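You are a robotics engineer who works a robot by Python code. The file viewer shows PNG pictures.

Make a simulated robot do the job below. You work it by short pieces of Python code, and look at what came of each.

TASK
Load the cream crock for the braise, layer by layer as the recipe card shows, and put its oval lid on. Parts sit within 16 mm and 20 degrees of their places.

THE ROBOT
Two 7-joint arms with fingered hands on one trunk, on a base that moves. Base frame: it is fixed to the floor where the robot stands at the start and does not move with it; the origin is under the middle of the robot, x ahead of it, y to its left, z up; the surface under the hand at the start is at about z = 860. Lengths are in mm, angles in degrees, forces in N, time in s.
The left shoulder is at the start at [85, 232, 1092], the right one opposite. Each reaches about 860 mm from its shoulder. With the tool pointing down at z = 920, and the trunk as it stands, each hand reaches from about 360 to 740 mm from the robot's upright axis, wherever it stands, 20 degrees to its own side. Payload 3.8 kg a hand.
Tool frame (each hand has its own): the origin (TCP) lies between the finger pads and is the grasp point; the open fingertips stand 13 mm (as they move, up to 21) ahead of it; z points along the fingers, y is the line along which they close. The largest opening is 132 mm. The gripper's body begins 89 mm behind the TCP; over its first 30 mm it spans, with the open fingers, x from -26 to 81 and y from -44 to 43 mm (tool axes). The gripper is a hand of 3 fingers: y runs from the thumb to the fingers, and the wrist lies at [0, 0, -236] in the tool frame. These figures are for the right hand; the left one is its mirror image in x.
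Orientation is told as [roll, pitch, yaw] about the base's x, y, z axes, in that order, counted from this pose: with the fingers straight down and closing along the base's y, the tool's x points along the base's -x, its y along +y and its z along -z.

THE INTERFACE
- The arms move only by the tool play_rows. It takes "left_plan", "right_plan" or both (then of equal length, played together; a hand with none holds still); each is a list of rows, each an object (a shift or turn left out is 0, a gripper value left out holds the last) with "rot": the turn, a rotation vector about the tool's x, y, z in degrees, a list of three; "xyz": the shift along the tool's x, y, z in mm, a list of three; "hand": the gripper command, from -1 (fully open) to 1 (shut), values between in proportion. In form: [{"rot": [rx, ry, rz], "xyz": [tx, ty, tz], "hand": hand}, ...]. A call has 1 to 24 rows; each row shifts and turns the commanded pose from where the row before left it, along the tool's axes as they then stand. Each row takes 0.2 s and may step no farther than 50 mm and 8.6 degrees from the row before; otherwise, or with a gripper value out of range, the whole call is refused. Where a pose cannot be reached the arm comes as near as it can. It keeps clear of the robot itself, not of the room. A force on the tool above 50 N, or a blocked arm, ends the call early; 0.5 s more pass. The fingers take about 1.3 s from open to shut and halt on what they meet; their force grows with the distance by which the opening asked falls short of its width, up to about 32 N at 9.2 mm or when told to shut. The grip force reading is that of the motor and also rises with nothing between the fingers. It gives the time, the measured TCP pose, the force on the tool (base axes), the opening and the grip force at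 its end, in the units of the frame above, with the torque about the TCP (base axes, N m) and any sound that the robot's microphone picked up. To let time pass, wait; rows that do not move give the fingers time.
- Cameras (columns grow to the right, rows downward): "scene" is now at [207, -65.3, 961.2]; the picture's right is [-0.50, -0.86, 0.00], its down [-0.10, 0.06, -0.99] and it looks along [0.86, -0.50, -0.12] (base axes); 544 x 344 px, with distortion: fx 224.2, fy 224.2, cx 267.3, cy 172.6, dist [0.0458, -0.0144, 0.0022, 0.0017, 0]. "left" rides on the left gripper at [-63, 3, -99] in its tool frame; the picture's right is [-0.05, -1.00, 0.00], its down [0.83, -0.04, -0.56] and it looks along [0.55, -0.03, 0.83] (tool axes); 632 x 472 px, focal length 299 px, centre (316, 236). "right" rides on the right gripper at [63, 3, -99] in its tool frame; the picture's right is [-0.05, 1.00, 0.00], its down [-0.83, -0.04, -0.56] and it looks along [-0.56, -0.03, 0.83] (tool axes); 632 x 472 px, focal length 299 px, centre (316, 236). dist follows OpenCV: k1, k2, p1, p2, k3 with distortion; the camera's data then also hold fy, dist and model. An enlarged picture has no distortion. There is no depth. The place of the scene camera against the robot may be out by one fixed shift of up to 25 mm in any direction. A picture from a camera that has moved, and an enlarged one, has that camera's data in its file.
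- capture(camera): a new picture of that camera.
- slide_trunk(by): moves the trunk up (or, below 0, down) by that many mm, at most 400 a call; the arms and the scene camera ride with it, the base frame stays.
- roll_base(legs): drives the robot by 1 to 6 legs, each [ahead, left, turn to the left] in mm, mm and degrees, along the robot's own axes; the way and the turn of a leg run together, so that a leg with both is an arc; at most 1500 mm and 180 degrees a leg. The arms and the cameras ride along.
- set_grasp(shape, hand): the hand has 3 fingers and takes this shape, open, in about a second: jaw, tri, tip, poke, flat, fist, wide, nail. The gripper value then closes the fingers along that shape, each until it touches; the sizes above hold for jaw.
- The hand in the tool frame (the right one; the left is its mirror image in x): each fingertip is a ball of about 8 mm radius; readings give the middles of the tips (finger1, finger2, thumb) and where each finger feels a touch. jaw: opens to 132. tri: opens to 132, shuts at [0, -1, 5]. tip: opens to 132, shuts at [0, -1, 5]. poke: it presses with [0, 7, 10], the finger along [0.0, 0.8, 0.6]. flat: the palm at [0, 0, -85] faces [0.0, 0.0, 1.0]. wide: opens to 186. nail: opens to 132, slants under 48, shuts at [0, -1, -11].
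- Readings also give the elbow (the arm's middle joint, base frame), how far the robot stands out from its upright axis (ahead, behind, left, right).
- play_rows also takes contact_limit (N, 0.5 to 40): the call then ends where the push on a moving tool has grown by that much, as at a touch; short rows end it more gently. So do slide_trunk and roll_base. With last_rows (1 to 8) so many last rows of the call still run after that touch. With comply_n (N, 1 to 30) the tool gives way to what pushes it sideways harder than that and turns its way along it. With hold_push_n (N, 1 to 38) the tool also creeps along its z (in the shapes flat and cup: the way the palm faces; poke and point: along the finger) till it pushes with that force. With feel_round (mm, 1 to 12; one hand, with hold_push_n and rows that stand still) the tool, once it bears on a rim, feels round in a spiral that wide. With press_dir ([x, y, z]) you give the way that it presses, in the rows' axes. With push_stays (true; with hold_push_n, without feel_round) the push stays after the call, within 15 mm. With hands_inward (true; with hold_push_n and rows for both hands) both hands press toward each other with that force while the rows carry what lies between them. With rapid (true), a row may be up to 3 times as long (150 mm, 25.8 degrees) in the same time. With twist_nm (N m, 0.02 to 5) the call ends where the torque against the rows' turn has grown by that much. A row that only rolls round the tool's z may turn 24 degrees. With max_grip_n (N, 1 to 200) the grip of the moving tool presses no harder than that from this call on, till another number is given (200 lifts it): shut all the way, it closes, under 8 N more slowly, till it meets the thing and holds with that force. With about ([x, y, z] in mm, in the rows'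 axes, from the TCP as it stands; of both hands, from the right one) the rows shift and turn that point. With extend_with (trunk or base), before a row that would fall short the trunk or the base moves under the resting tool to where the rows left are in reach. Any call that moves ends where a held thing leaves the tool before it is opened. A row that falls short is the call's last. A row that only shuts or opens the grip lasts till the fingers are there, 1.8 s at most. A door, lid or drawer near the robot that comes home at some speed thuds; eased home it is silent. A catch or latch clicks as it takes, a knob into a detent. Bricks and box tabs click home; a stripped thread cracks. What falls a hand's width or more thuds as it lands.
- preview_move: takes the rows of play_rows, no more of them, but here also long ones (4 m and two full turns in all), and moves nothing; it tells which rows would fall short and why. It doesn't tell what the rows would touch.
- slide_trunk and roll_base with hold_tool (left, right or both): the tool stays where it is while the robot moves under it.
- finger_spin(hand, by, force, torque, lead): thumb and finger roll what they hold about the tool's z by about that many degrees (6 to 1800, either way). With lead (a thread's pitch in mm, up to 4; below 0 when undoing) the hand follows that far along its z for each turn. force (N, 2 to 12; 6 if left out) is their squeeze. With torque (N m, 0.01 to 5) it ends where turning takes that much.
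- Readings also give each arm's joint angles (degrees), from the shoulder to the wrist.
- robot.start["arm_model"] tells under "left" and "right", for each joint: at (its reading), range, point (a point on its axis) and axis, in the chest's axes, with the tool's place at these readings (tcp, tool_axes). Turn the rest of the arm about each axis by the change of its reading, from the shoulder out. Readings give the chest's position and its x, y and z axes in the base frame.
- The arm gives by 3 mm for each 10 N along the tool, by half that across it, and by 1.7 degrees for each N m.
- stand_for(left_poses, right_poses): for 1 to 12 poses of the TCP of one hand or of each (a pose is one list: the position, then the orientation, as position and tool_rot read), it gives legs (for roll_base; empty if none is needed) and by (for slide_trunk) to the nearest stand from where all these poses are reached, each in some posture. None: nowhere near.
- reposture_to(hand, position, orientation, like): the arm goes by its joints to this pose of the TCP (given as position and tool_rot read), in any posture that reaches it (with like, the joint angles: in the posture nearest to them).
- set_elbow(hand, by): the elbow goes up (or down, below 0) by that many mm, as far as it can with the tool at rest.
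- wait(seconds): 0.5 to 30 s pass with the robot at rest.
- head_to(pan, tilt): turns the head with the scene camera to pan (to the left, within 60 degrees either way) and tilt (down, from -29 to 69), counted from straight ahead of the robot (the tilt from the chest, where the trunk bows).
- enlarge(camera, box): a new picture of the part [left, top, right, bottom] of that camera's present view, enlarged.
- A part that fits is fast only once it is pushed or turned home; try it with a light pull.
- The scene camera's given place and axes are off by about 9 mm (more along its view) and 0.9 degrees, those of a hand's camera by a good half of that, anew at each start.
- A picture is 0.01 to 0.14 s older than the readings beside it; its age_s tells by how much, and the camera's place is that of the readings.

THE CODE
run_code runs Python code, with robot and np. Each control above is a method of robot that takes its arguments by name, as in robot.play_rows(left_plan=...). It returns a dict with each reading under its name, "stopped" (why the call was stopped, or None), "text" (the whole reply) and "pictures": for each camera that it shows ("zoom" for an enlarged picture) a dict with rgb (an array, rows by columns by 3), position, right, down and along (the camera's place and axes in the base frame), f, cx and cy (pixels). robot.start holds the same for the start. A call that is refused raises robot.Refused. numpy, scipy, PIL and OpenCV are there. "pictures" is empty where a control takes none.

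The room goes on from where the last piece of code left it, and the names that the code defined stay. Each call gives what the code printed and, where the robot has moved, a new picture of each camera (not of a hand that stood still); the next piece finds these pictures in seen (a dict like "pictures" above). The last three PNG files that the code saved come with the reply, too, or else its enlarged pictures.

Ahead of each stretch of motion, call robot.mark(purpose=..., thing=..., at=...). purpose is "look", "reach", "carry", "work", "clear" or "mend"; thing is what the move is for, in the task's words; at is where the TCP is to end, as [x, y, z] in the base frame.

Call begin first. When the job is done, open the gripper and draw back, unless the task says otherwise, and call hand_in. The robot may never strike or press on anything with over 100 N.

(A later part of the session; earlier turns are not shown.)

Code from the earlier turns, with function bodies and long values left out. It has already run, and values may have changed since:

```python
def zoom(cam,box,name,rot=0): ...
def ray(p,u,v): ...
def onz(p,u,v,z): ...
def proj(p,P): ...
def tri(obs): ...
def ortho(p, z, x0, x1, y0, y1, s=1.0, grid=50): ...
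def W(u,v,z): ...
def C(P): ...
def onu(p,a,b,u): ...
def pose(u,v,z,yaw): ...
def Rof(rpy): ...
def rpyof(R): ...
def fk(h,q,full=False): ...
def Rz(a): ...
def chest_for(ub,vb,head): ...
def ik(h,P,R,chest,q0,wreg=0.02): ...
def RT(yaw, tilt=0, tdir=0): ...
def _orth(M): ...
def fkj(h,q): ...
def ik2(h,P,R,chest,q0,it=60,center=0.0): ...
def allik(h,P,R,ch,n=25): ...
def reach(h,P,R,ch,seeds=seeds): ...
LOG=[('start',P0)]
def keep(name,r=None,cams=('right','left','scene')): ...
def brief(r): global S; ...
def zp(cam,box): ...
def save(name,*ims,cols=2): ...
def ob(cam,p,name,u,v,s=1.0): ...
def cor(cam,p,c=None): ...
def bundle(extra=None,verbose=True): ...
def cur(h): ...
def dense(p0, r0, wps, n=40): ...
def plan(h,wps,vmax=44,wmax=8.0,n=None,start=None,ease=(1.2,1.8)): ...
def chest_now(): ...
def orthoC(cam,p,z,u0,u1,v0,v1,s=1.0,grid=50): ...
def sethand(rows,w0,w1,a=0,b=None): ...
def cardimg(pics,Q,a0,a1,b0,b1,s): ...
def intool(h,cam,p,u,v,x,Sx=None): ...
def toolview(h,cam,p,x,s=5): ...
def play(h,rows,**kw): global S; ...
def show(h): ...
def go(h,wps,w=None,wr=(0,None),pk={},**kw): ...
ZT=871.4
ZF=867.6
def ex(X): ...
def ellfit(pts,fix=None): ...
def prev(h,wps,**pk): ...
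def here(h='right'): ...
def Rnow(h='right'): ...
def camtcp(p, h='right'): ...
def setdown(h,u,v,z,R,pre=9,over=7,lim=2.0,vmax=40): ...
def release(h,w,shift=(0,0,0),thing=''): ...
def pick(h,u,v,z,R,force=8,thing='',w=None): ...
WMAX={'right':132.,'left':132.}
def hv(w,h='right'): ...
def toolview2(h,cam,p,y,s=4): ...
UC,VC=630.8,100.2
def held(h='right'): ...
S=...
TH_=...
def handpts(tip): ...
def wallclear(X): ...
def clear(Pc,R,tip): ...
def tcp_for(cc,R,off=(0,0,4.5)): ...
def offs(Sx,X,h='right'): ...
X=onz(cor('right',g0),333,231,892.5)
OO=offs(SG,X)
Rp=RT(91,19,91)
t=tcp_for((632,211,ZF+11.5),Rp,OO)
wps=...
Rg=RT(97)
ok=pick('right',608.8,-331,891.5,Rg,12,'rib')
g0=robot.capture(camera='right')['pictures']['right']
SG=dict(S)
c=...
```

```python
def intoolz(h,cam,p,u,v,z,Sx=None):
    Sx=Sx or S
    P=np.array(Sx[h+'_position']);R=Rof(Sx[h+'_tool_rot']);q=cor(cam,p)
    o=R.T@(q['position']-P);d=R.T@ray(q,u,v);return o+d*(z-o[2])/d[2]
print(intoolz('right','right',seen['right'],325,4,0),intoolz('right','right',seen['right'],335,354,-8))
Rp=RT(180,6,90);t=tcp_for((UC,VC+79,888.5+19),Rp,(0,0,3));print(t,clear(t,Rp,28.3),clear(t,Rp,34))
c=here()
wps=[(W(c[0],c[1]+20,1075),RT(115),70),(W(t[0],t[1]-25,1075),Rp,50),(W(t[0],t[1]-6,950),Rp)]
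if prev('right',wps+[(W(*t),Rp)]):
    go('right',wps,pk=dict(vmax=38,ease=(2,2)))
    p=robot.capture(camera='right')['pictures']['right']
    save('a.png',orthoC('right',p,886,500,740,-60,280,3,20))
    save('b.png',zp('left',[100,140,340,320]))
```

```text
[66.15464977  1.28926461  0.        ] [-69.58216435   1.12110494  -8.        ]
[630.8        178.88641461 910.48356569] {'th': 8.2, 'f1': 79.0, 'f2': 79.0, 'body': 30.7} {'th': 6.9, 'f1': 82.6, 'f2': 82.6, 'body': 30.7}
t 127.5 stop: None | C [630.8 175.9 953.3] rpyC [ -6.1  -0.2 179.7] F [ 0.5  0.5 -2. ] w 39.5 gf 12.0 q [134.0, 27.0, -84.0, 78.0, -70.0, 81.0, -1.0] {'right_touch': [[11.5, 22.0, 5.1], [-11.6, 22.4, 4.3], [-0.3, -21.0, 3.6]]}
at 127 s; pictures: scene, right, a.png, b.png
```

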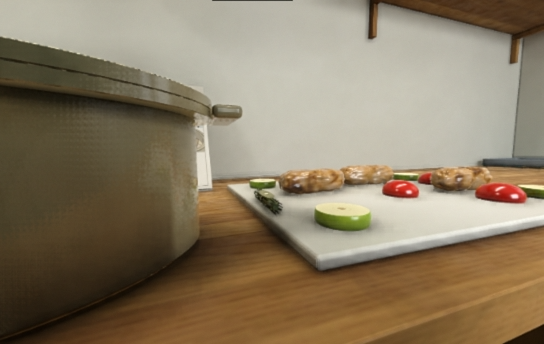

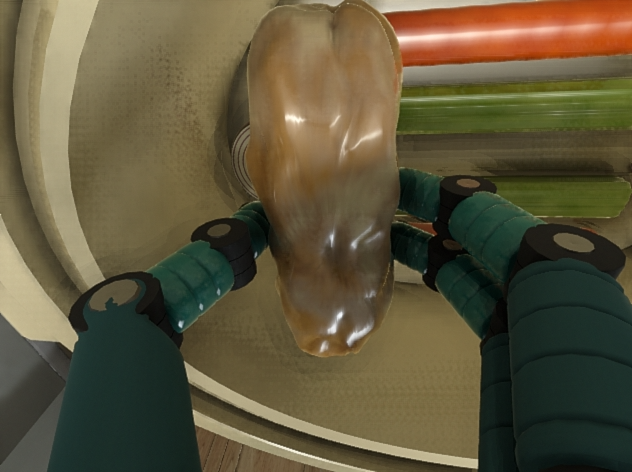

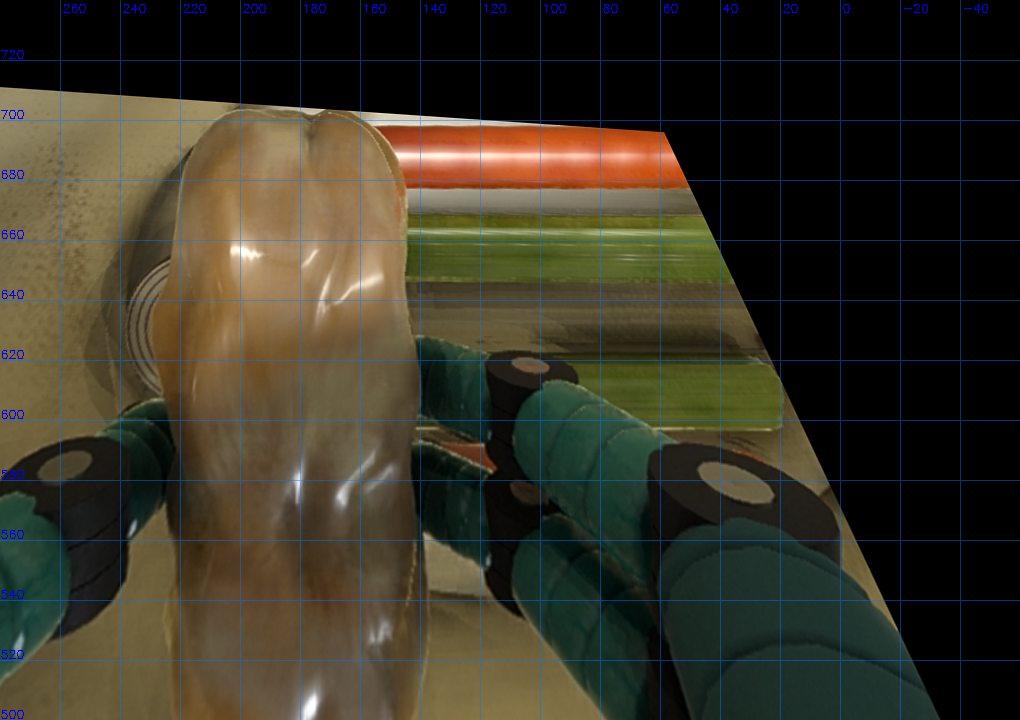

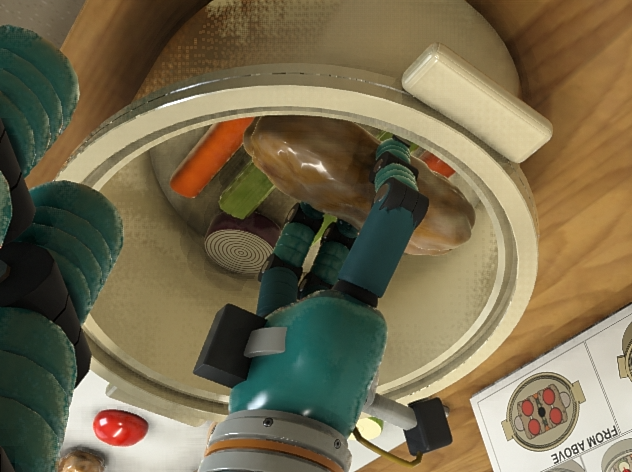

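```python
Rp=RT(180,5,90)
r=go('right',[(W(632,VC+78,922),Rp)],pk=dict(vmax=15))
r=go('right',[(W(632,VC+78,902),Rp)],pk=dict(vmax=4,ease=(0,0)),contact_limit=3)
save('b.png',zp('left',[100,140,340,320]))
```

```text
t 128.5 stop: None | C [632.4 177.3 922.9] rpyC [-5.500e+00  1.000e-01 -1.797e+02] F [-0.4 -0.3 -3.2] w 39.5 gf 11.7 q [132.0, 26.0, -86.0, 78.0, -72.0, 79.0, -1.0] {'right_touch': [[12.5, 22.3, 5.0], [-11.1, 21.5, 5.3], [0.6, -20.7, 4.3]]}
t 130.2 stop: stopped in row 6 (right hand): the force on the tool changed by as much as was asked; the commanded pose now lies on the row's line, as far along as the tool got | C [632.5 175.1 909.3] rpyC [ -4.8   0.4 180. ] F [ 0.7 -0.3 -2.1] w 39.5 gf 12.7 q [131.0, 26.0, -87.0, 79.0, -73.0, 78.0, 0.0] {'right_touch': [[12.3, 21.8, 4.8], [-11.1, 21.6, 5.1], [0.4, -22.0, 3.9]]}
at 130 s; pictures: scene, right, b.png
```

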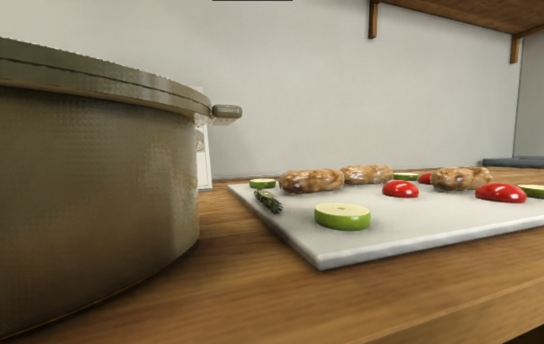

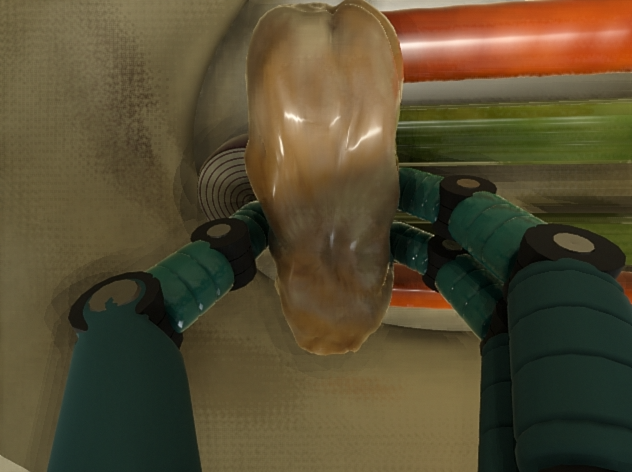

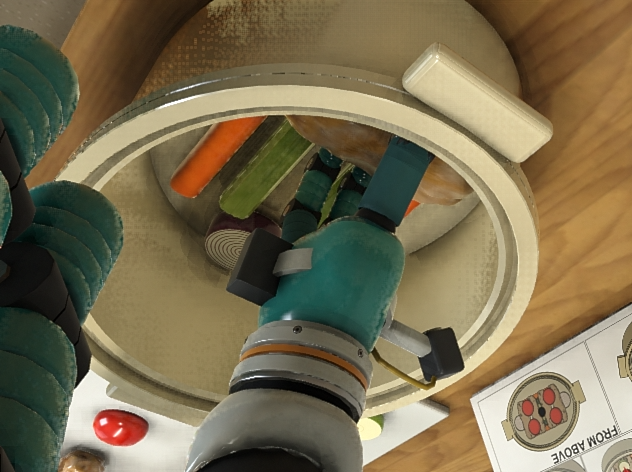

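```python
d=(Rnow().T@W(0,3.5,-0.5)).round(2).tolist()
play('right',[{'xyz':d}])
release('right',56,(0,0,0),'rib')
p=robot.capture(camera='right')['pictures']['right'];save('a.png',orthoC('right',p,905,540,720,100,260,4,10))
```

```text
t 130.6 stop: None | C [634.  178.4 907.9] rpyC [ -4.8   0.3 179.9] F [-0.1 -0.4 -0.9] w 39.5 gf 12.4 q [131.0, 25.0, -87.0, 78.0, -73.0, 78.0, -0.0] {'right_touch': [[11.7, 22.3, 4.8], [-10.7, 22.0, 5.1], [-0.6, -20.9, 4.8]]}
t 131.8 stop: None | C [632.1 178.5 909. ] rpyC [ -4.8   0.2 180. ] F [-1.   0.8  0.6] w 55.5 gf 0.0 q [131.0, 25.0, -87.0, 78.0, -73.0, 78.0, -0.0] {}
at 132 s; pictures: scene, right, a.png
```

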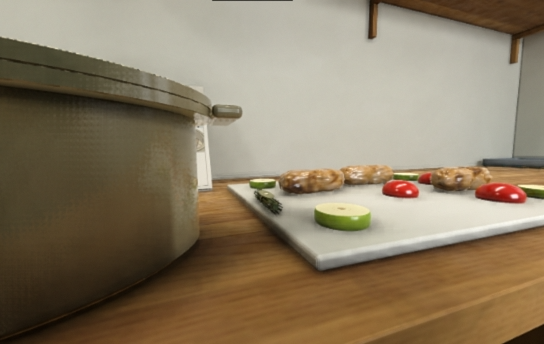

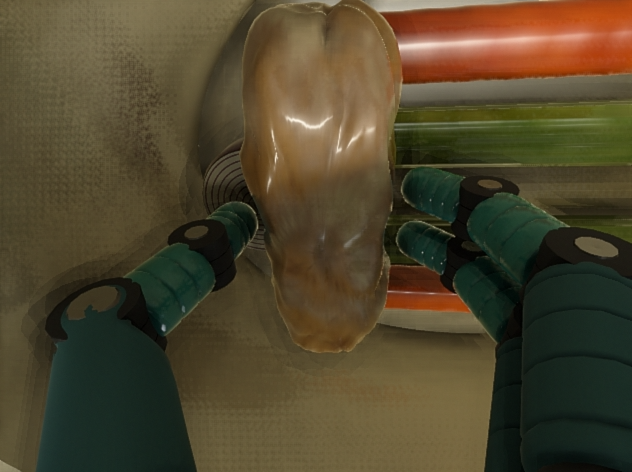

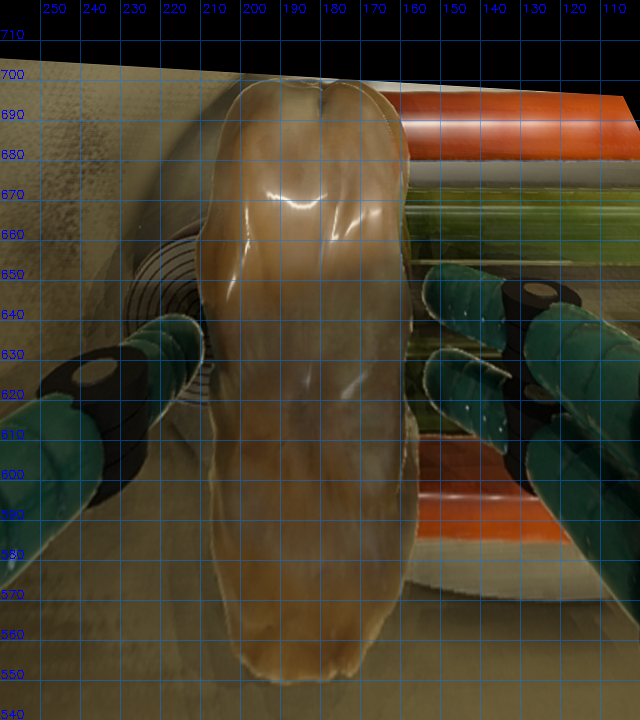

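```python
LOG.append(('inR1',dict(seen)))
c=here();Rg=RT(90)
wps=[(W(c[0],c[1]+3,c[2]+6),Rnow(),3),(W(c[0],c[1]+1,950),Rnow(),15),(W(c[0],c[1]-30,1055),RT(178,2,90),55),(W(740,-300,1055),RT(105),80),(W(790,-408,975),Rg)]
if prev('right',wps+[(W(792,-420,890),Rg)]):
    robot.mark(purpose='reach',thing='rib',at=list(W(792,-420,892)))
    go('right',wps[:1],pk=dict(vmax=8,ease=(0,0)),w=58)
    go('right',wps[1:],w=68,wr=(6,10),pk=dict(ease=(2.5,1.8)))
    p=robot.capture(camera='right')['pictures']['right']
    save('a.png',orthoC('right',p,892,700,880,-500,-260,4,10))
    save('b.png',zp('left',[110,150,320,307]))
```

```text
t 132.4 stop: None | C [632.3 182.1 913.6] rpyC [ -4.8   0.2 180. ] F [-0.2 -0.6  0.4] w 56.8 gf 0.0 q [131.0, 24.0, -86.0, 77.0, -73.0, 79.0, -1.0] {'right_touch': [None, None, [2.2, -66.7, -45.9]]}
t 136.8 stop: None | C [ 791.8 -407.2  976.5] rpyC [ 0.2  0.  90.1] F [ 0.5 -0.9 -0.2] w 67.1 gf 0.0 q [125.0, 92.0, -94.0, 75.0, -73.0, 94.0, 20.0] {}
at 137 s; pictures: scene, right, a.png, b.png
```

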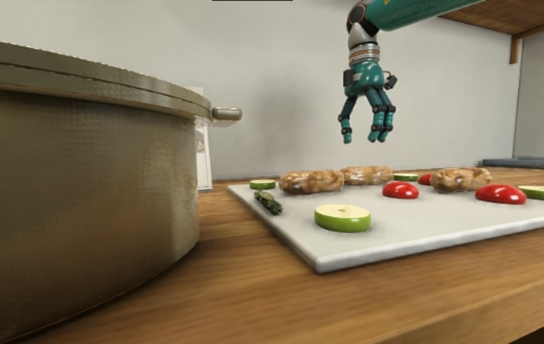

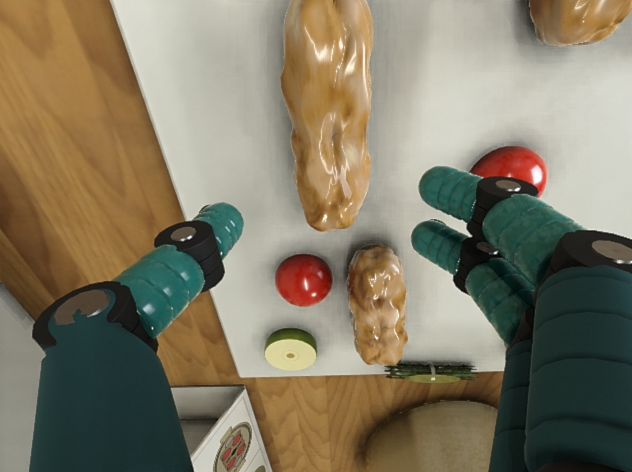

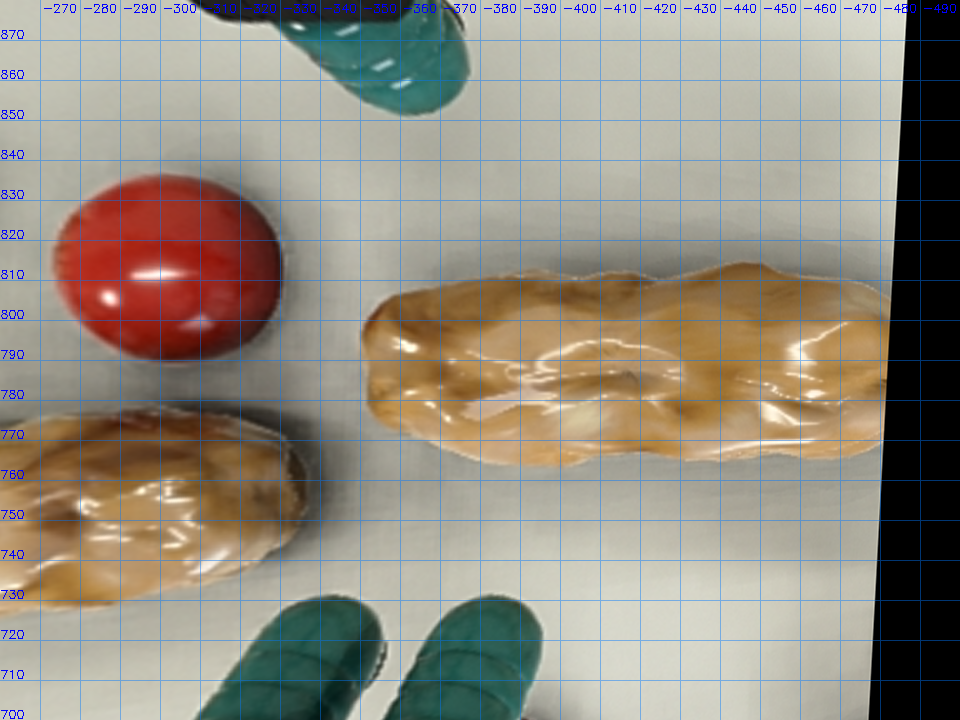

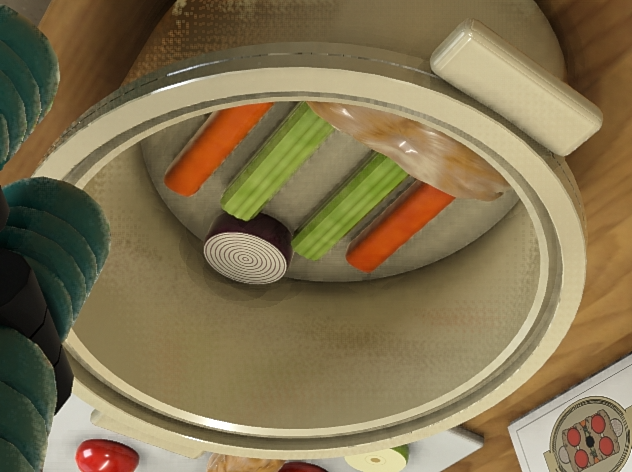

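```python
LOG.append(('hoverR2',dict(seen)))
TH_['mj']=[49,54,59,65]
Rg=RT(91)
ok=pick('right',789,-420.5,892.5,Rg,12,'rib');print(S.get('right_mean force'))
g0=robot.capture(camera='right')['pictures']['right'];SG=dict(S)
Rp=RT(180,6,-90);t=tcp_for((UC+0.5,VC-79,888.5+19),Rp,(0,0,3));print(t,clear(t,Rp,28.3),clear(t,Rp,36))
c=here()
wps=[(W(c[0]-25,c[1]+45,1075),RT(112),80),(W(t[0],t[1]+22,1075),Rp,45),(W(t[0],t[1]+6,950),Rp)]
if ok and prev('right',[(W(c[0],c[1],c[2]+25),Rnow())]+wps+[(W(*t),Rp)]):
    robot.mark(purpose='carry',thing='rib',at=list(W(*t)))
    go('right',[(W(c[0],c[1],c[2]+25),Rnow())],pk=dict(vmax=12))
    if held(): go('right',wps,pk=dict(vmax=38,ease=(2,2)))
    p=robot.capture(camera='right')['pictures']['right']
    save('a.png',orthoC('right',p,886,500,740,-70,270,3,20))
save('b.png',g0,zp('left',[100,140,340,320]))
```

```text
t 138.2 stop: None | C [ 787.9 -420.6  891.5] rpyC [-0.3  0.3 90.8] F [1.  0.9 0.9] w 67.1 gf 0.1 q [120.0, 93.0, -102.0, 80.0, -73.0, 80.0, 18.0] {}
t 140.0 stop: None | C [ 787.8 -421.1  892. ] rpyC [-0.3  0.3 90.8] F [ 0.3 -0.9 -0.2] w 39.4 gf 11.9 q [120.0, 94.0, -102.0, 80.0, -73.0, 81.0, 18.0] {'right_touch': [[12.2, 23.3, 5.7], [-11.7, 22.2, 5.0], [-0.3, -21.4, 4.5]]}
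  tips [[11.7, 29.1, 5.5], [-11.4, 27.6, 4.4], [0.4, -27.6, 4.1]]
[0.12, 0.04, 0.18]
[631.3         21.51358539 910.48356569] {'th': 86.1, 'f1': 8.8, 'f2': 9.1, 'body': 29.2} {'th': 93.7, 'f1': 6.3, 'f2': 6.6, 'body': 29.2}
t 141.1 stop: None | C [ 787.7 -420.2  918. ] rpyC [-0.4  0.2 90.8] F [ 1.2  1.  -1.6] w 39.1 gf 11.9 q [122.0, 94.0, -100.0, 79.0, -73.0, 84.0, 18.0] {'right_touch': [[11.8, 23.0, 5.1], [-10.6, 22.6, 5.2], [-0.3, -20.5, 4.0]]}
t 145.7 stop: None | C [631.5  26.2 951.6] rpyC [ 5.800e+00 -1.000e-01 -1.799e+02] F [-0.1  0.7 -2.5] w 39.0 gf 12.1 q [134.0, 46.0, -87.0, 99.0, -69.0, 89.0, 1.0] {'right_touch': [[12.0, 22.5, 5.5], [-11.7, 21.3, 4.8], [0.2, -21.2, 3.5]]}
at 146 s; pictures: scene, right, a.png, b.png
```

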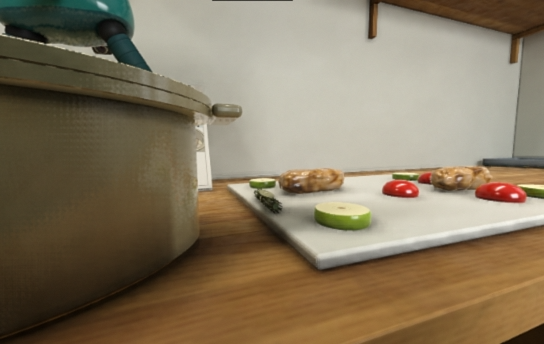

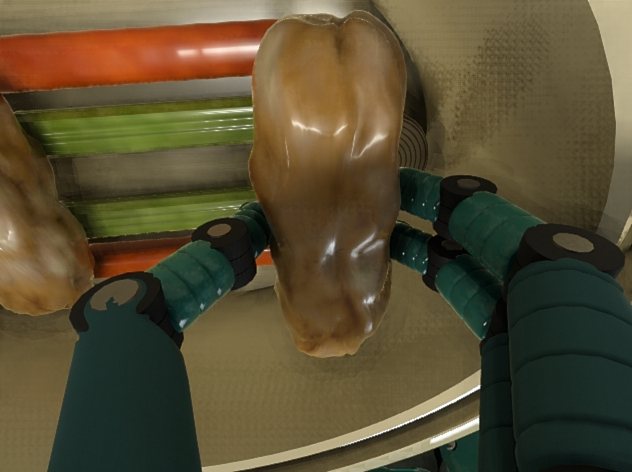

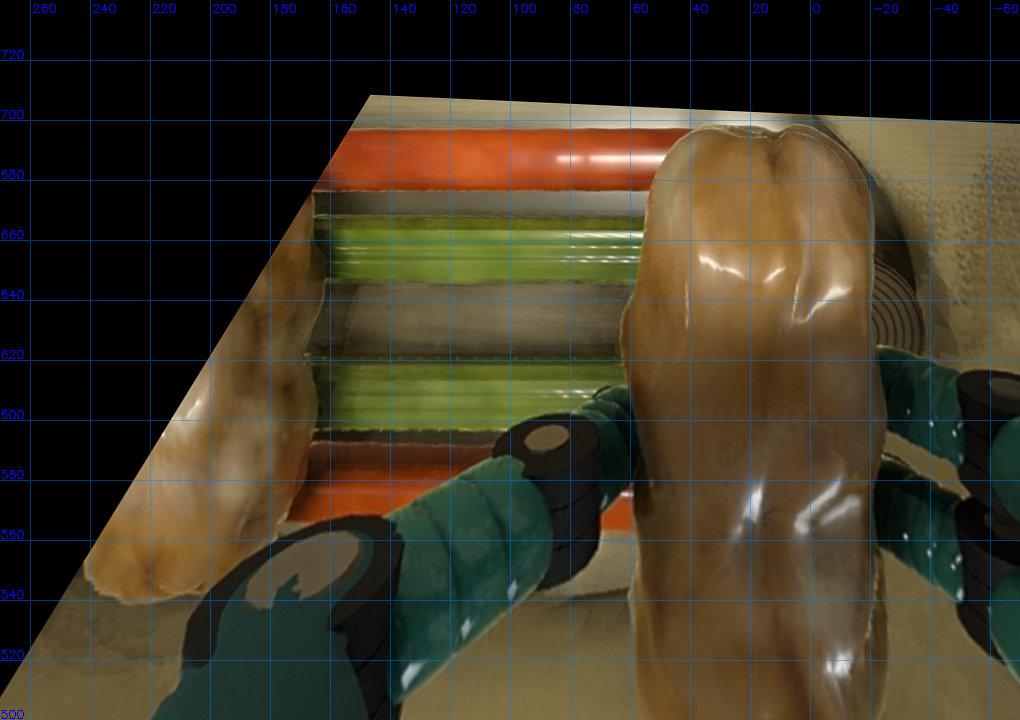

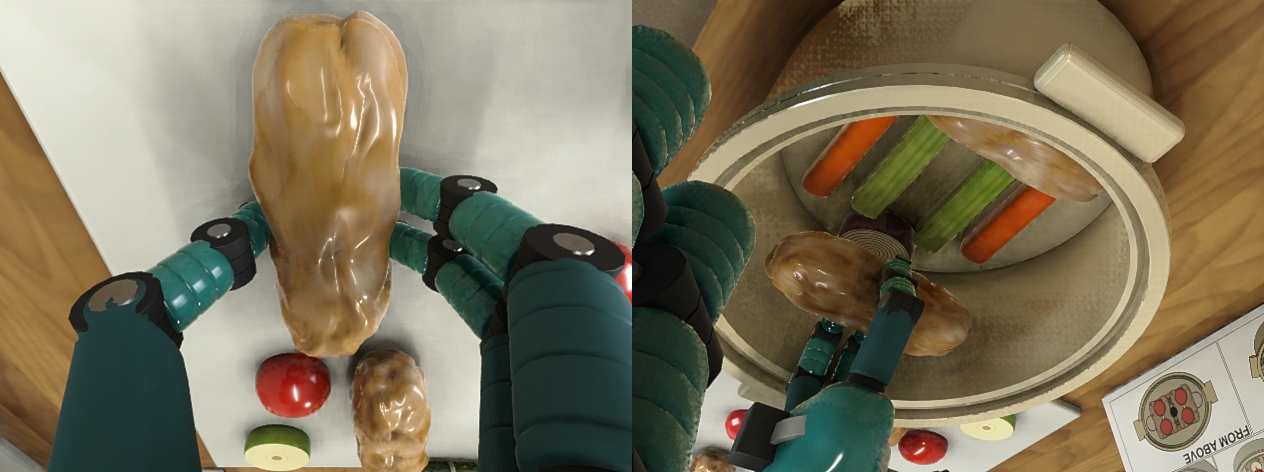

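```python
LOG.append(('overR2',dict(seen)))
Rp=RT(180,5,-90)
r=go('right',[(W(634,VC-77.5,921),Rp)],pk=dict(vmax=15))
r=go('right',[(W(634,VC-77.5,901),Rp)],pk=dict(vmax=4,ease=(0,0)),contact_limit=3.5)
if here()[2]<913:
    release('right',57,(0,0,0),'rib')
p=robot.capture(camera='right')['pictures']['right'];save('a.png',orthoC('right',p,905,540,720,-60,200,4,10))
save('b.png',zp('left',[100,140,340,320]))
```

```text
t 146.8 stop: None | C [633.7  22.  920. ] rpyC [   5.2   -0.4 -179.8] F [-0.2  0.1 -1.4] w 38.3 gf 12.2 q [131.0, 46.0, -88.0, 101.0, -72.0, 86.0, 1.0] {'right_touch': [[12.1, 23.3, 4.7], [-11.7, 22.3, 4.9], [0.2, -21.3, 4.6]]}
t 148.3 stop: stopped in row 5 (right hand): the force on the tool changed by as much as was asked; the commanded pose now lies on the row's line, as far along as the tool got | C [634.7  23.6 910.1] rpyC [4.900e+00 1.000e-01 1.799e+02] F [ 0.7 -0.6 -1.4] w 38.3 gf 11.6 q [130.0, 46.0, -89.0, 102.0, -74.0, 85.0, 2.0] {'right_touch': [[11.6, 22.8, 4.6], [-10.3, 22.1, 5.2], [0.2, -21.5, 4.2]]}
t 149.4 stop: None | C [634.7  23.8 910.4] rpyC [4.900e+00 1.000e-01 1.799e+02] F [-0.7 -0.6  0.1] w 56.2 gf 0.2 q [130.0, 46.0, -88.0, 102.0, -74.0, 85.0, 2.0] {}
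at 149 s; pictures: scene, right, a.png, b.png
```

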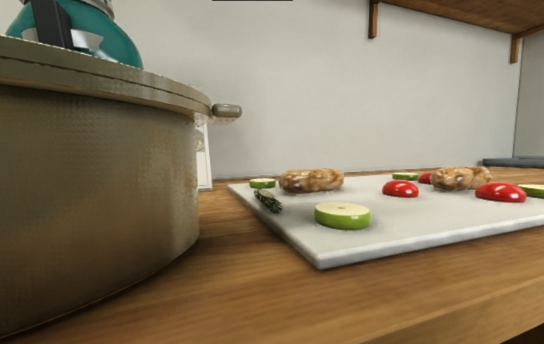

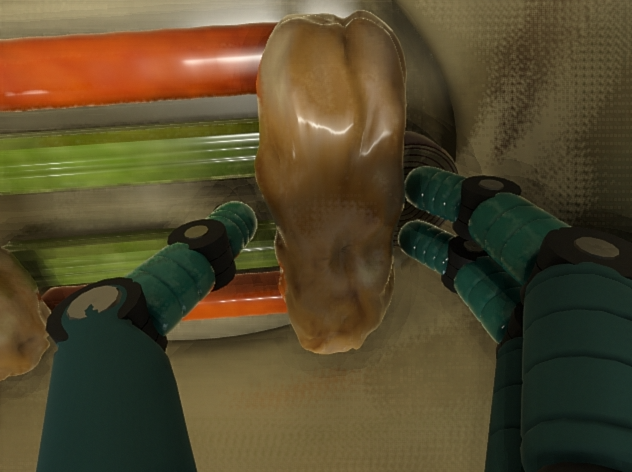

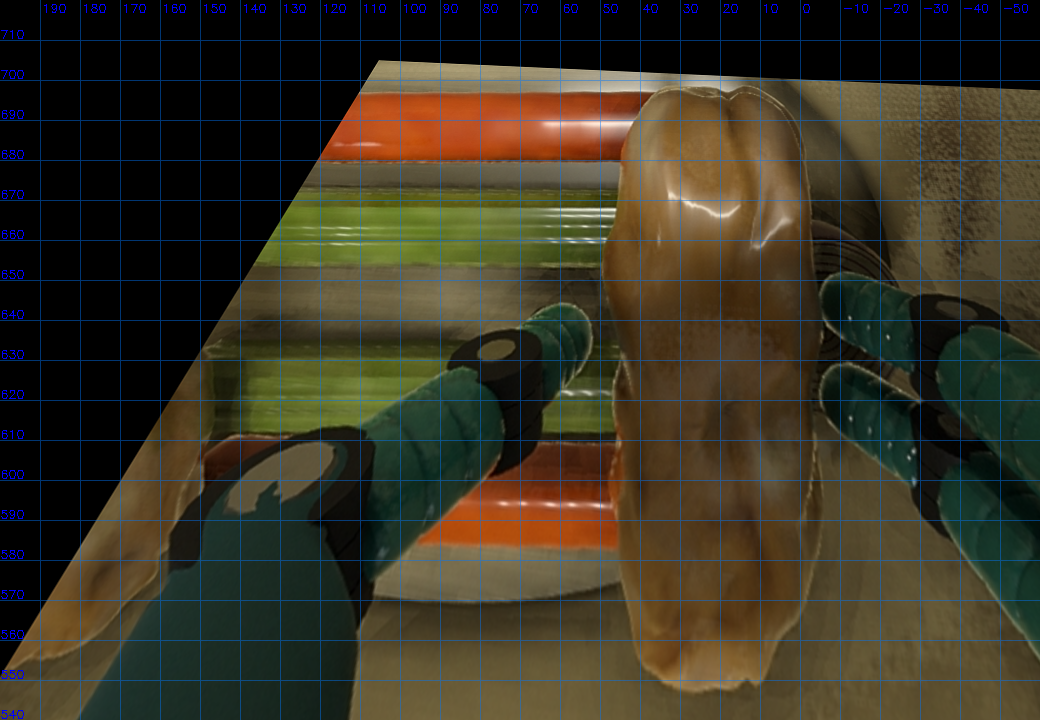

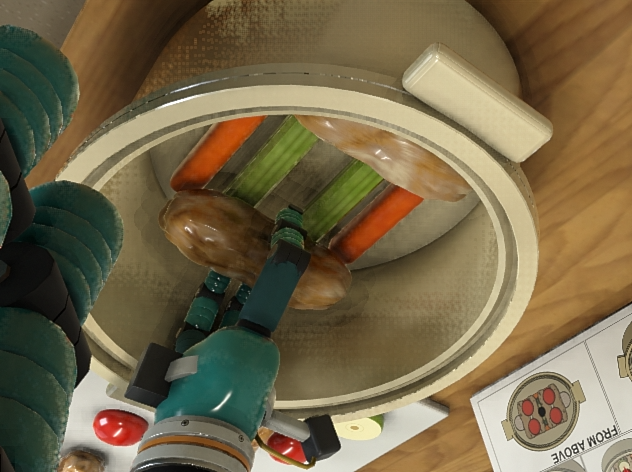

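```python
LOG.append(('inR2',dict(seen)))
c=here();Rg=RT(184)
wps=[(W(c[0],c[1]-1,945),Rnow(),12),(W(c[0],c[1]+12,1060),RT(180,2,-90),50),(W(665,-430,1050),RT(183),80),(W(668,-525,965),Rg)]
if prev('right',wps+[(W(671,-525,885),Rg)]):
    robot.mark(purpose='reach',thing='rib',at=list(W(671,-525,890)))
    go('right',wps,w=132,wr=(7,15),pk=dict(ease=(3,1.8)))
    S=robot.set_grasp(shape='wide',hand='right');WMAX['right']=186.;show('right')
    p=robot.capture(camera='right')['pictures']['right']
    save('a.png',orthoC('right',p,892,570,750,-640,-410,4,10))
    save('b.png',zp('left',[110,150,320,307]))
```

```text
t 153.7 stop: None | C [ 667.5 -525.1  963.9] rpyC [ 2.000e-01 -1.000e-01 -1.763e+02] F [ 0.5  0.  -0.7] w 130.9 gf 0.1 q [114.0, 119.0, -85.0, 93.0, -74.0, 94.0, -84.0] {}
t 154.6 stop: None | C [ 667.6 -524.9  964.2] rpyC [   0.2    0.  -176.3] F [0.8 0.1 0. ] w 186.2 gf 0.1 q [114.0, 119.0, -85.0, 93.0, -74.0, 94.0, -84.0] {}
at 155 s; pictures: scene, right, a.png, b.png
```

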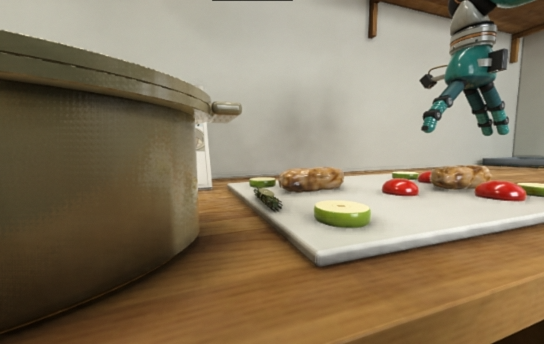

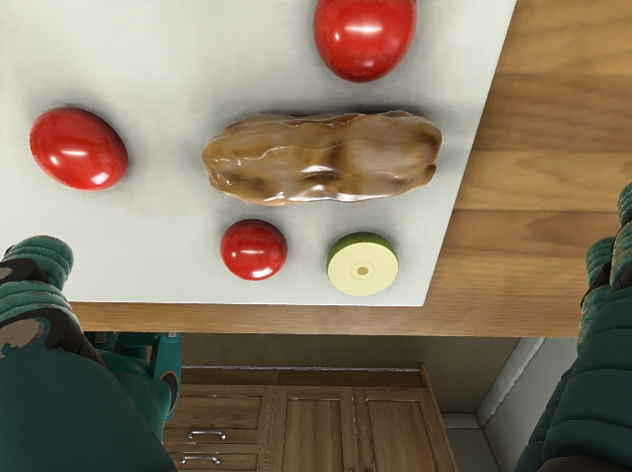

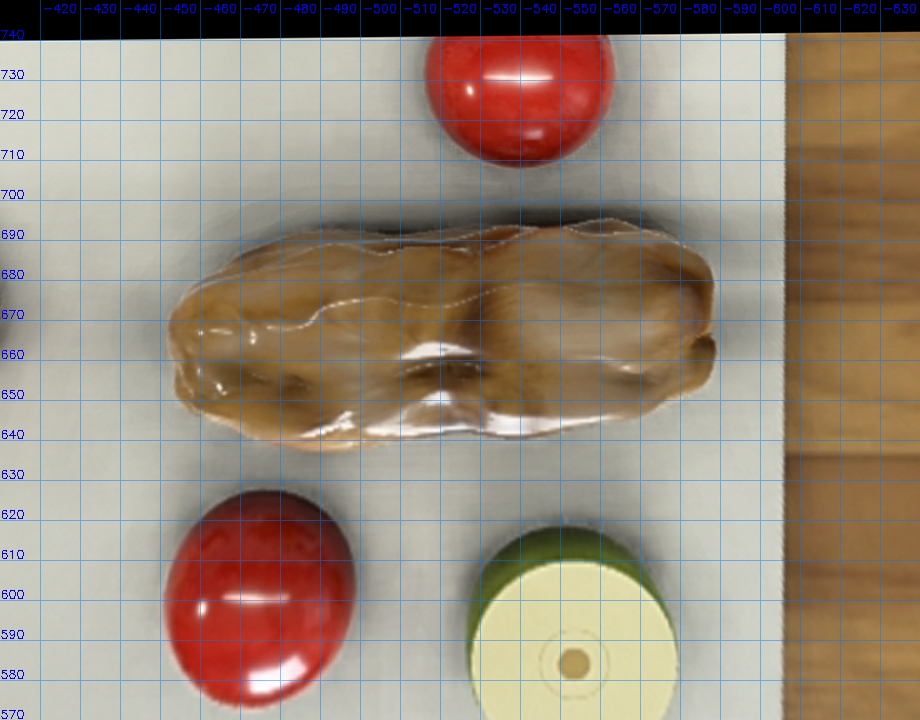

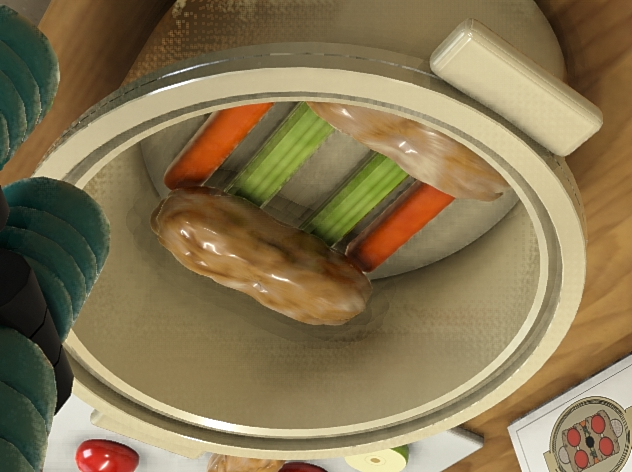

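```python
LOG.append(('hoverR3',dict(seen)))
Rg=RT(182.5)
robot.mark(purpose='reach',thing='rib',at=list(W(667,-521,891)))
r=go('right',[(W(667,-521,920),Rg,15),(W(667,-521,891.5),Rg)],w=154,wr=(0,2),pk=dict(vmax=20))
print(S['right_fingertips'])
play('right',[{'hand':1.0}],max_grip_n=12);print(S['right_fingertips'],S.get('right_mean force'))
g0=robot.capture(camera='right')['pictures']['right'];SG=dict(S)
if held():
    robot.mark(purpose='carry',thing='rib',at=list(W(UC,VC+27,908)))
    c=here();go('right',[(W(c[0],c[1],c[2]+25),Rnow())],pk=dict(vmax=10));print(S['right_fingertips'])
save('a.png',g0,zp('scene',[400,110,544,226]))
```

```text
t 156.3 stop: None | C [ 665.9 -522.7  892. ] rpyC [ 0.000e+00 -1.000e-01 -1.771e+02] F [ 0.6  0.6 -0.4] w 147.9 gf 0.1 q [107.0, 119.0, -91.0, 97.0, -74.0, 80.0, -82.0] {}
[[11.7, 84.2, -1.3], [-11.8, 85.0, -1.3], [0.0, -86.1, -1.7]]
t 158.1 stop: None | C [ 664.2 -521.9  891.8] rpyC [  -0.2    0.  -177.1] F [-0.7 -0.2  1.3] w 128.6 gf 12.0 q [107.0, 119.0, -91.0, 97.0, -74.0, 80.0, -82.0] {'right_touch': [[11.3, 64.1, -5.9], [-7.6, 64.0, -2.0], [0.4, -64.5, -9.2]]}
[[11.8, 70.8, 5.6], [-11.9, 69.4, 6.8], [0.9, -73.7, 4.0]] [-0.11, -0.09, 0.2]
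t 159.4 stop: None | C [ 665.7 -522.6  914.2] rpyC [-1.000e-01  0.000e+00 -1.771e+02] F [ 0.1  0.6 -1.3] w 128.6 gf 12.6 q [108.0, 119.0, -88.0, 96.0, -73.0, 84.0, -82.0] {'right_touch': [[11.5, 63.8, -5.5], [-7.1, 64.7, -3.0], [-0.5, -64.9, -8.7]]}
[[11.8, 70.8, 5.6], [-11.9, 69.4, 6.8], [0.0, -74.1, 4.7]]
at 159 s; pictures: scene, right, a.png
```

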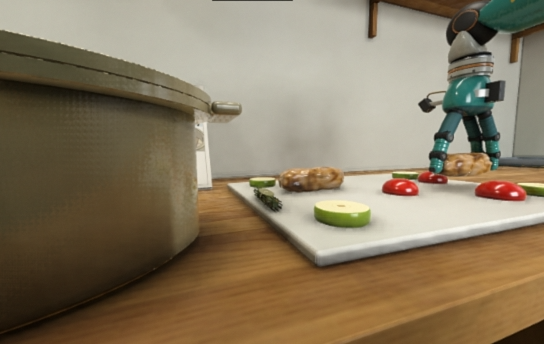

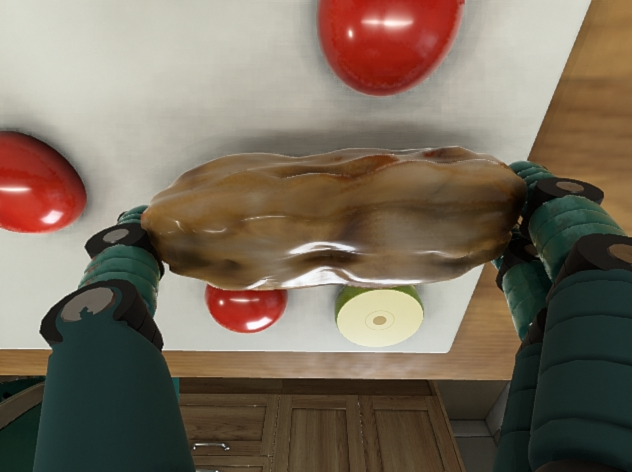

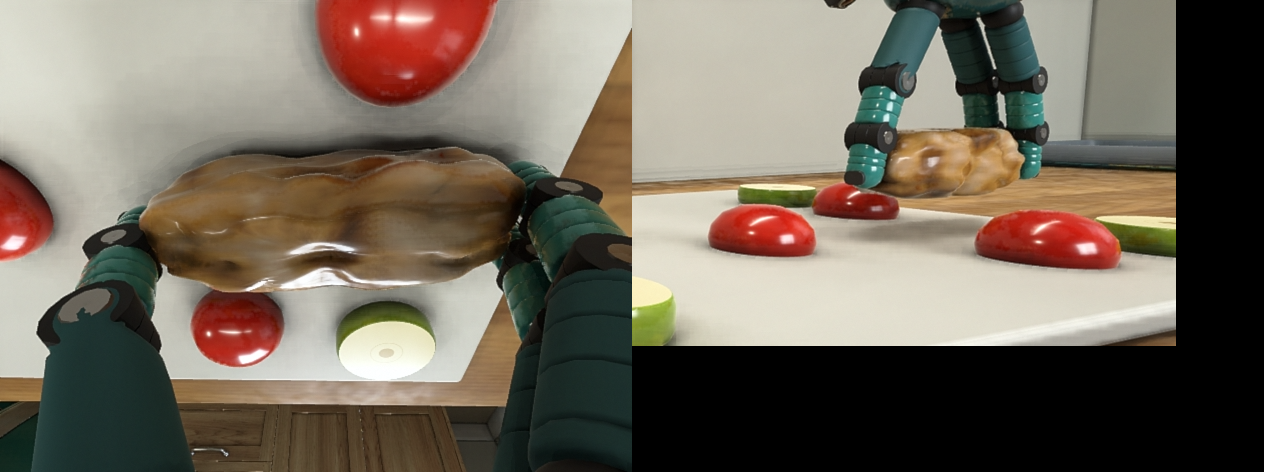

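```python
print(intoolz('right','right',seen['right'],330,150,5),intoolz('right','right',seen['right'],330,289,-8))
c=here();Rp=RT(90);T=(UC,129.5)
wps=[(W(c[0],c[1]+50,1075),RT(165),80),(W(T[0],T[1]-12,1075),Rp,45),(W(T[0],T[1],962),Rp)]
if prev('right',wps+[(W(T[0],T[1],905),Rp)]):
    go('right',wps,pk=dict(vmax=40,ease=(2,2)))
    p=robot.capture(camera='right')['pictures']['right']
    save('a.png',orthoC('right',p,908,500,760,20,270,3,20))
    save('b.png',zp('left',[100,140,340,320]))
```

```text
[26.94780231 -0.6298796   5.        ] [-26.32192869  -2.51618313  -8.        ]
t 164.4 stop: None | C [633.  129.8 964.4] rpyC [ 0.   0.  89.9] F [ 1.  -0.  -2.6] w 126.5 gf 12.2 q [135.0, 31.0, -84.0, 82.0, -69.0, 88.0, 90.0] {'right_touch': [[10.6, 63.4, -2.9], [-6.8, 62.6, -2.3], [0.5, -64.7, -7.7]]}
at 164 s; pictures: scene, right, a.png, b.png
```

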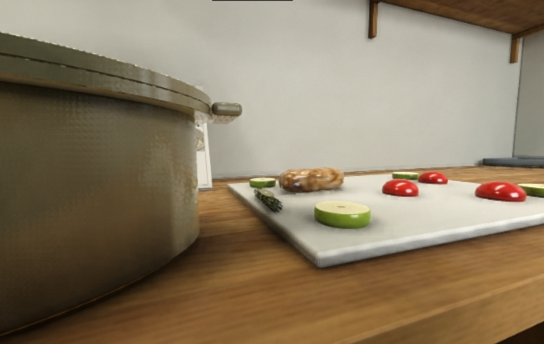

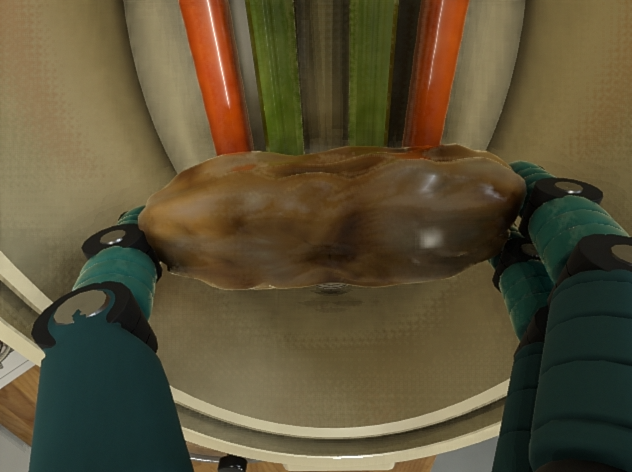

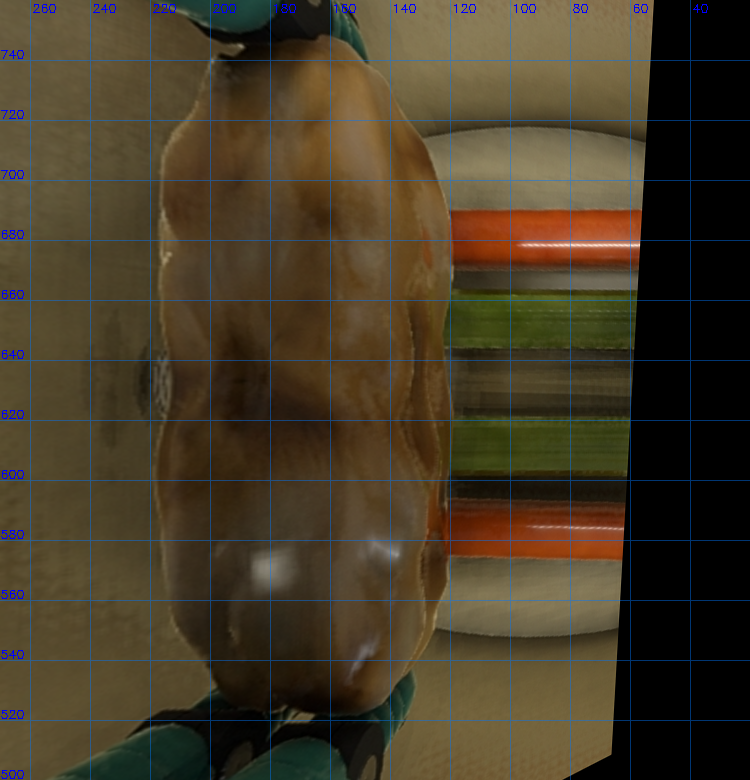

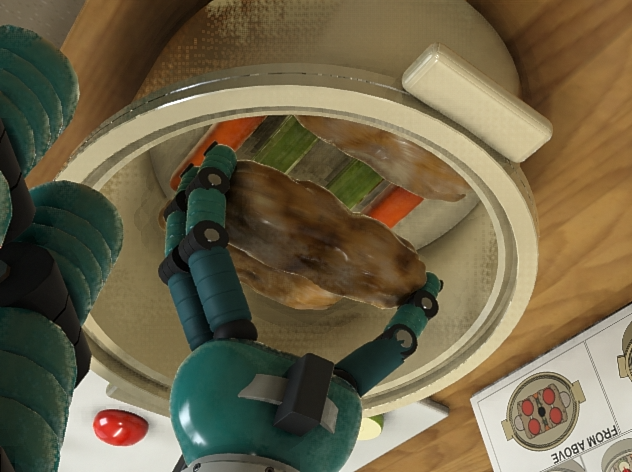

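```python
LOG.append(('overR3',dict(seen)))
r=go('right',[(W(630,129,930),Rp)],pk=dict(vmax=15))
r=go('right',[(W(630,129,900),Rp)],pk=dict(vmax=5,ease=(0,0)),contact_limit=3.5)
if here()[2]<912.5:
    release('right',146,(0,0,0),'rib');print(S['right_fingertips'])
p=robot.capture(camera='right')['pictures']['right'];save('a.png',orthoC('right',p,908,530,730,50,240,4,10))
save('b.png',zp('left',[100,140,340,320]))
```

```text
t 165.6 stop: None | C [631.2 129.6 929.5] rpyC [ 0.   0.  89.9] F [ 0.2 -0.9 -2. ] w 126.6 gf 12.3 q [132.0, 31.0, -85.0, 85.0, -72.0, 85.0, 91.0] {'right_touch': [[11.5, 64.3, -3.2], [-6.5, 63.2, -2.0], [0.4, -64.6, -7.6]]}
t 167.3 stop: stopped in row 6 (right hand): the force on the tool changed by as much as was asked; the commanded pose now lies on the row's line, as far along as the tool got | C [630.2 128.9 909. ] rpyC [ 0.   0.  89.9] F [ 0.5  0.  -1.3] w 127.8 gf 12.4 q [130.0, 31.0, -86.0, 86.0, -73.0, 83.0, 92.0] {'right_touch': [[11.9, 63.7, -1.8], [-7.0, 63.9, -0.3], [-0.6, -65.1, -6.9]]}
t 168.9 stop: None | C [628.7 129.2 909.1] rpyC [ 0.   0.  89.9] F [ 0.3 -0.1  0.5] w 146.7 gf 0.1 q [130.0, 31.0, -86.0, 86.0, -73.0, 83.0, 92.0] {}
[[11.9, 80.8, 0.2], [-12.0, 80.1, 1.3], [-0.2, -81.4, 0.3]]
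at 169 s; pictures: scene, right, a.png, b.png
```

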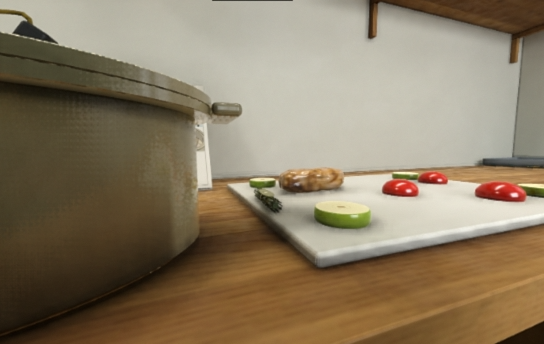

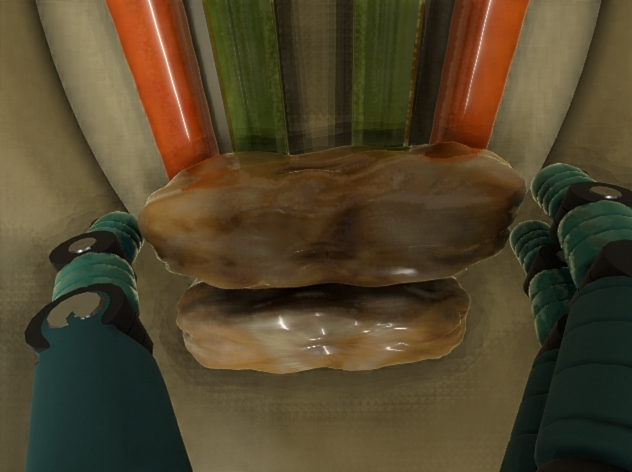

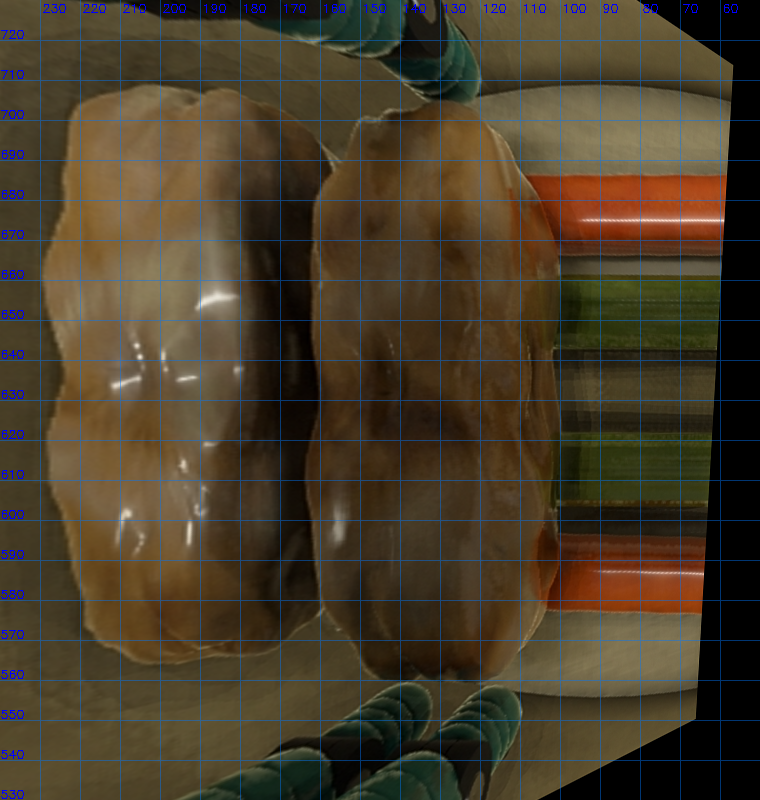

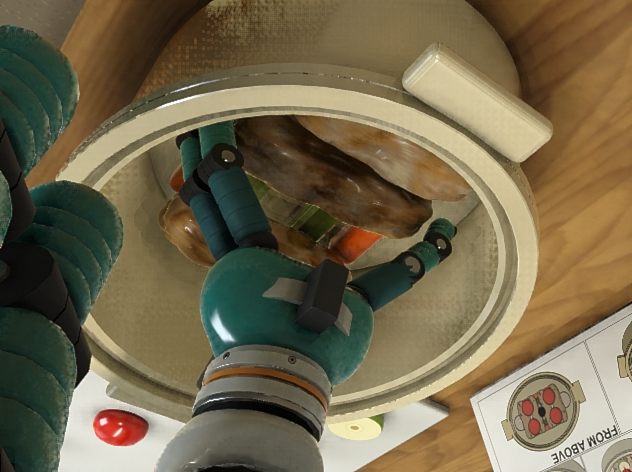

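```python
LOG.append(('inR3',dict(seen)))
c=here();Rg=RT(182)
wps=[(W(c[0]+1,c[1],960),Rnow(),20),(W(c[0]+2,c[1]-10,1050),RT(98),45),(W(725,-215,1050),RT(165),55),(W(752,-256,965),Rg)]
if prev('right',wps+[(W(754,-256,885),Rg)]):
    robot.mark(purpose='reach',thing='rib',at=list(W(754,-256,891)))
    go('right',wps,w=154,wr=(7,12),pk=dict(ease=(2.5,1.8)))
    p=robot.capture(camera='right')['pictures']['right']
    save('a.png',orthoC('right',p,892,620,830,-400,-120,4,10))
    save('b.png',zp('left',[110,150,320,307]))
```

```text
t 172.6 stop: None | C [ 751.7 -258.1  964.3] rpyC [-2.000e-01 -1.000e-01 -1.778e+02] F [ 0.2 -0.   0.7] w 151.6 gf 0.0 q [113.0, 85.0, -72.0, 95.0, -76.0, 97.0, -44.0] {}
at 173 s; pictures: scene, right, a.png, b.png
```

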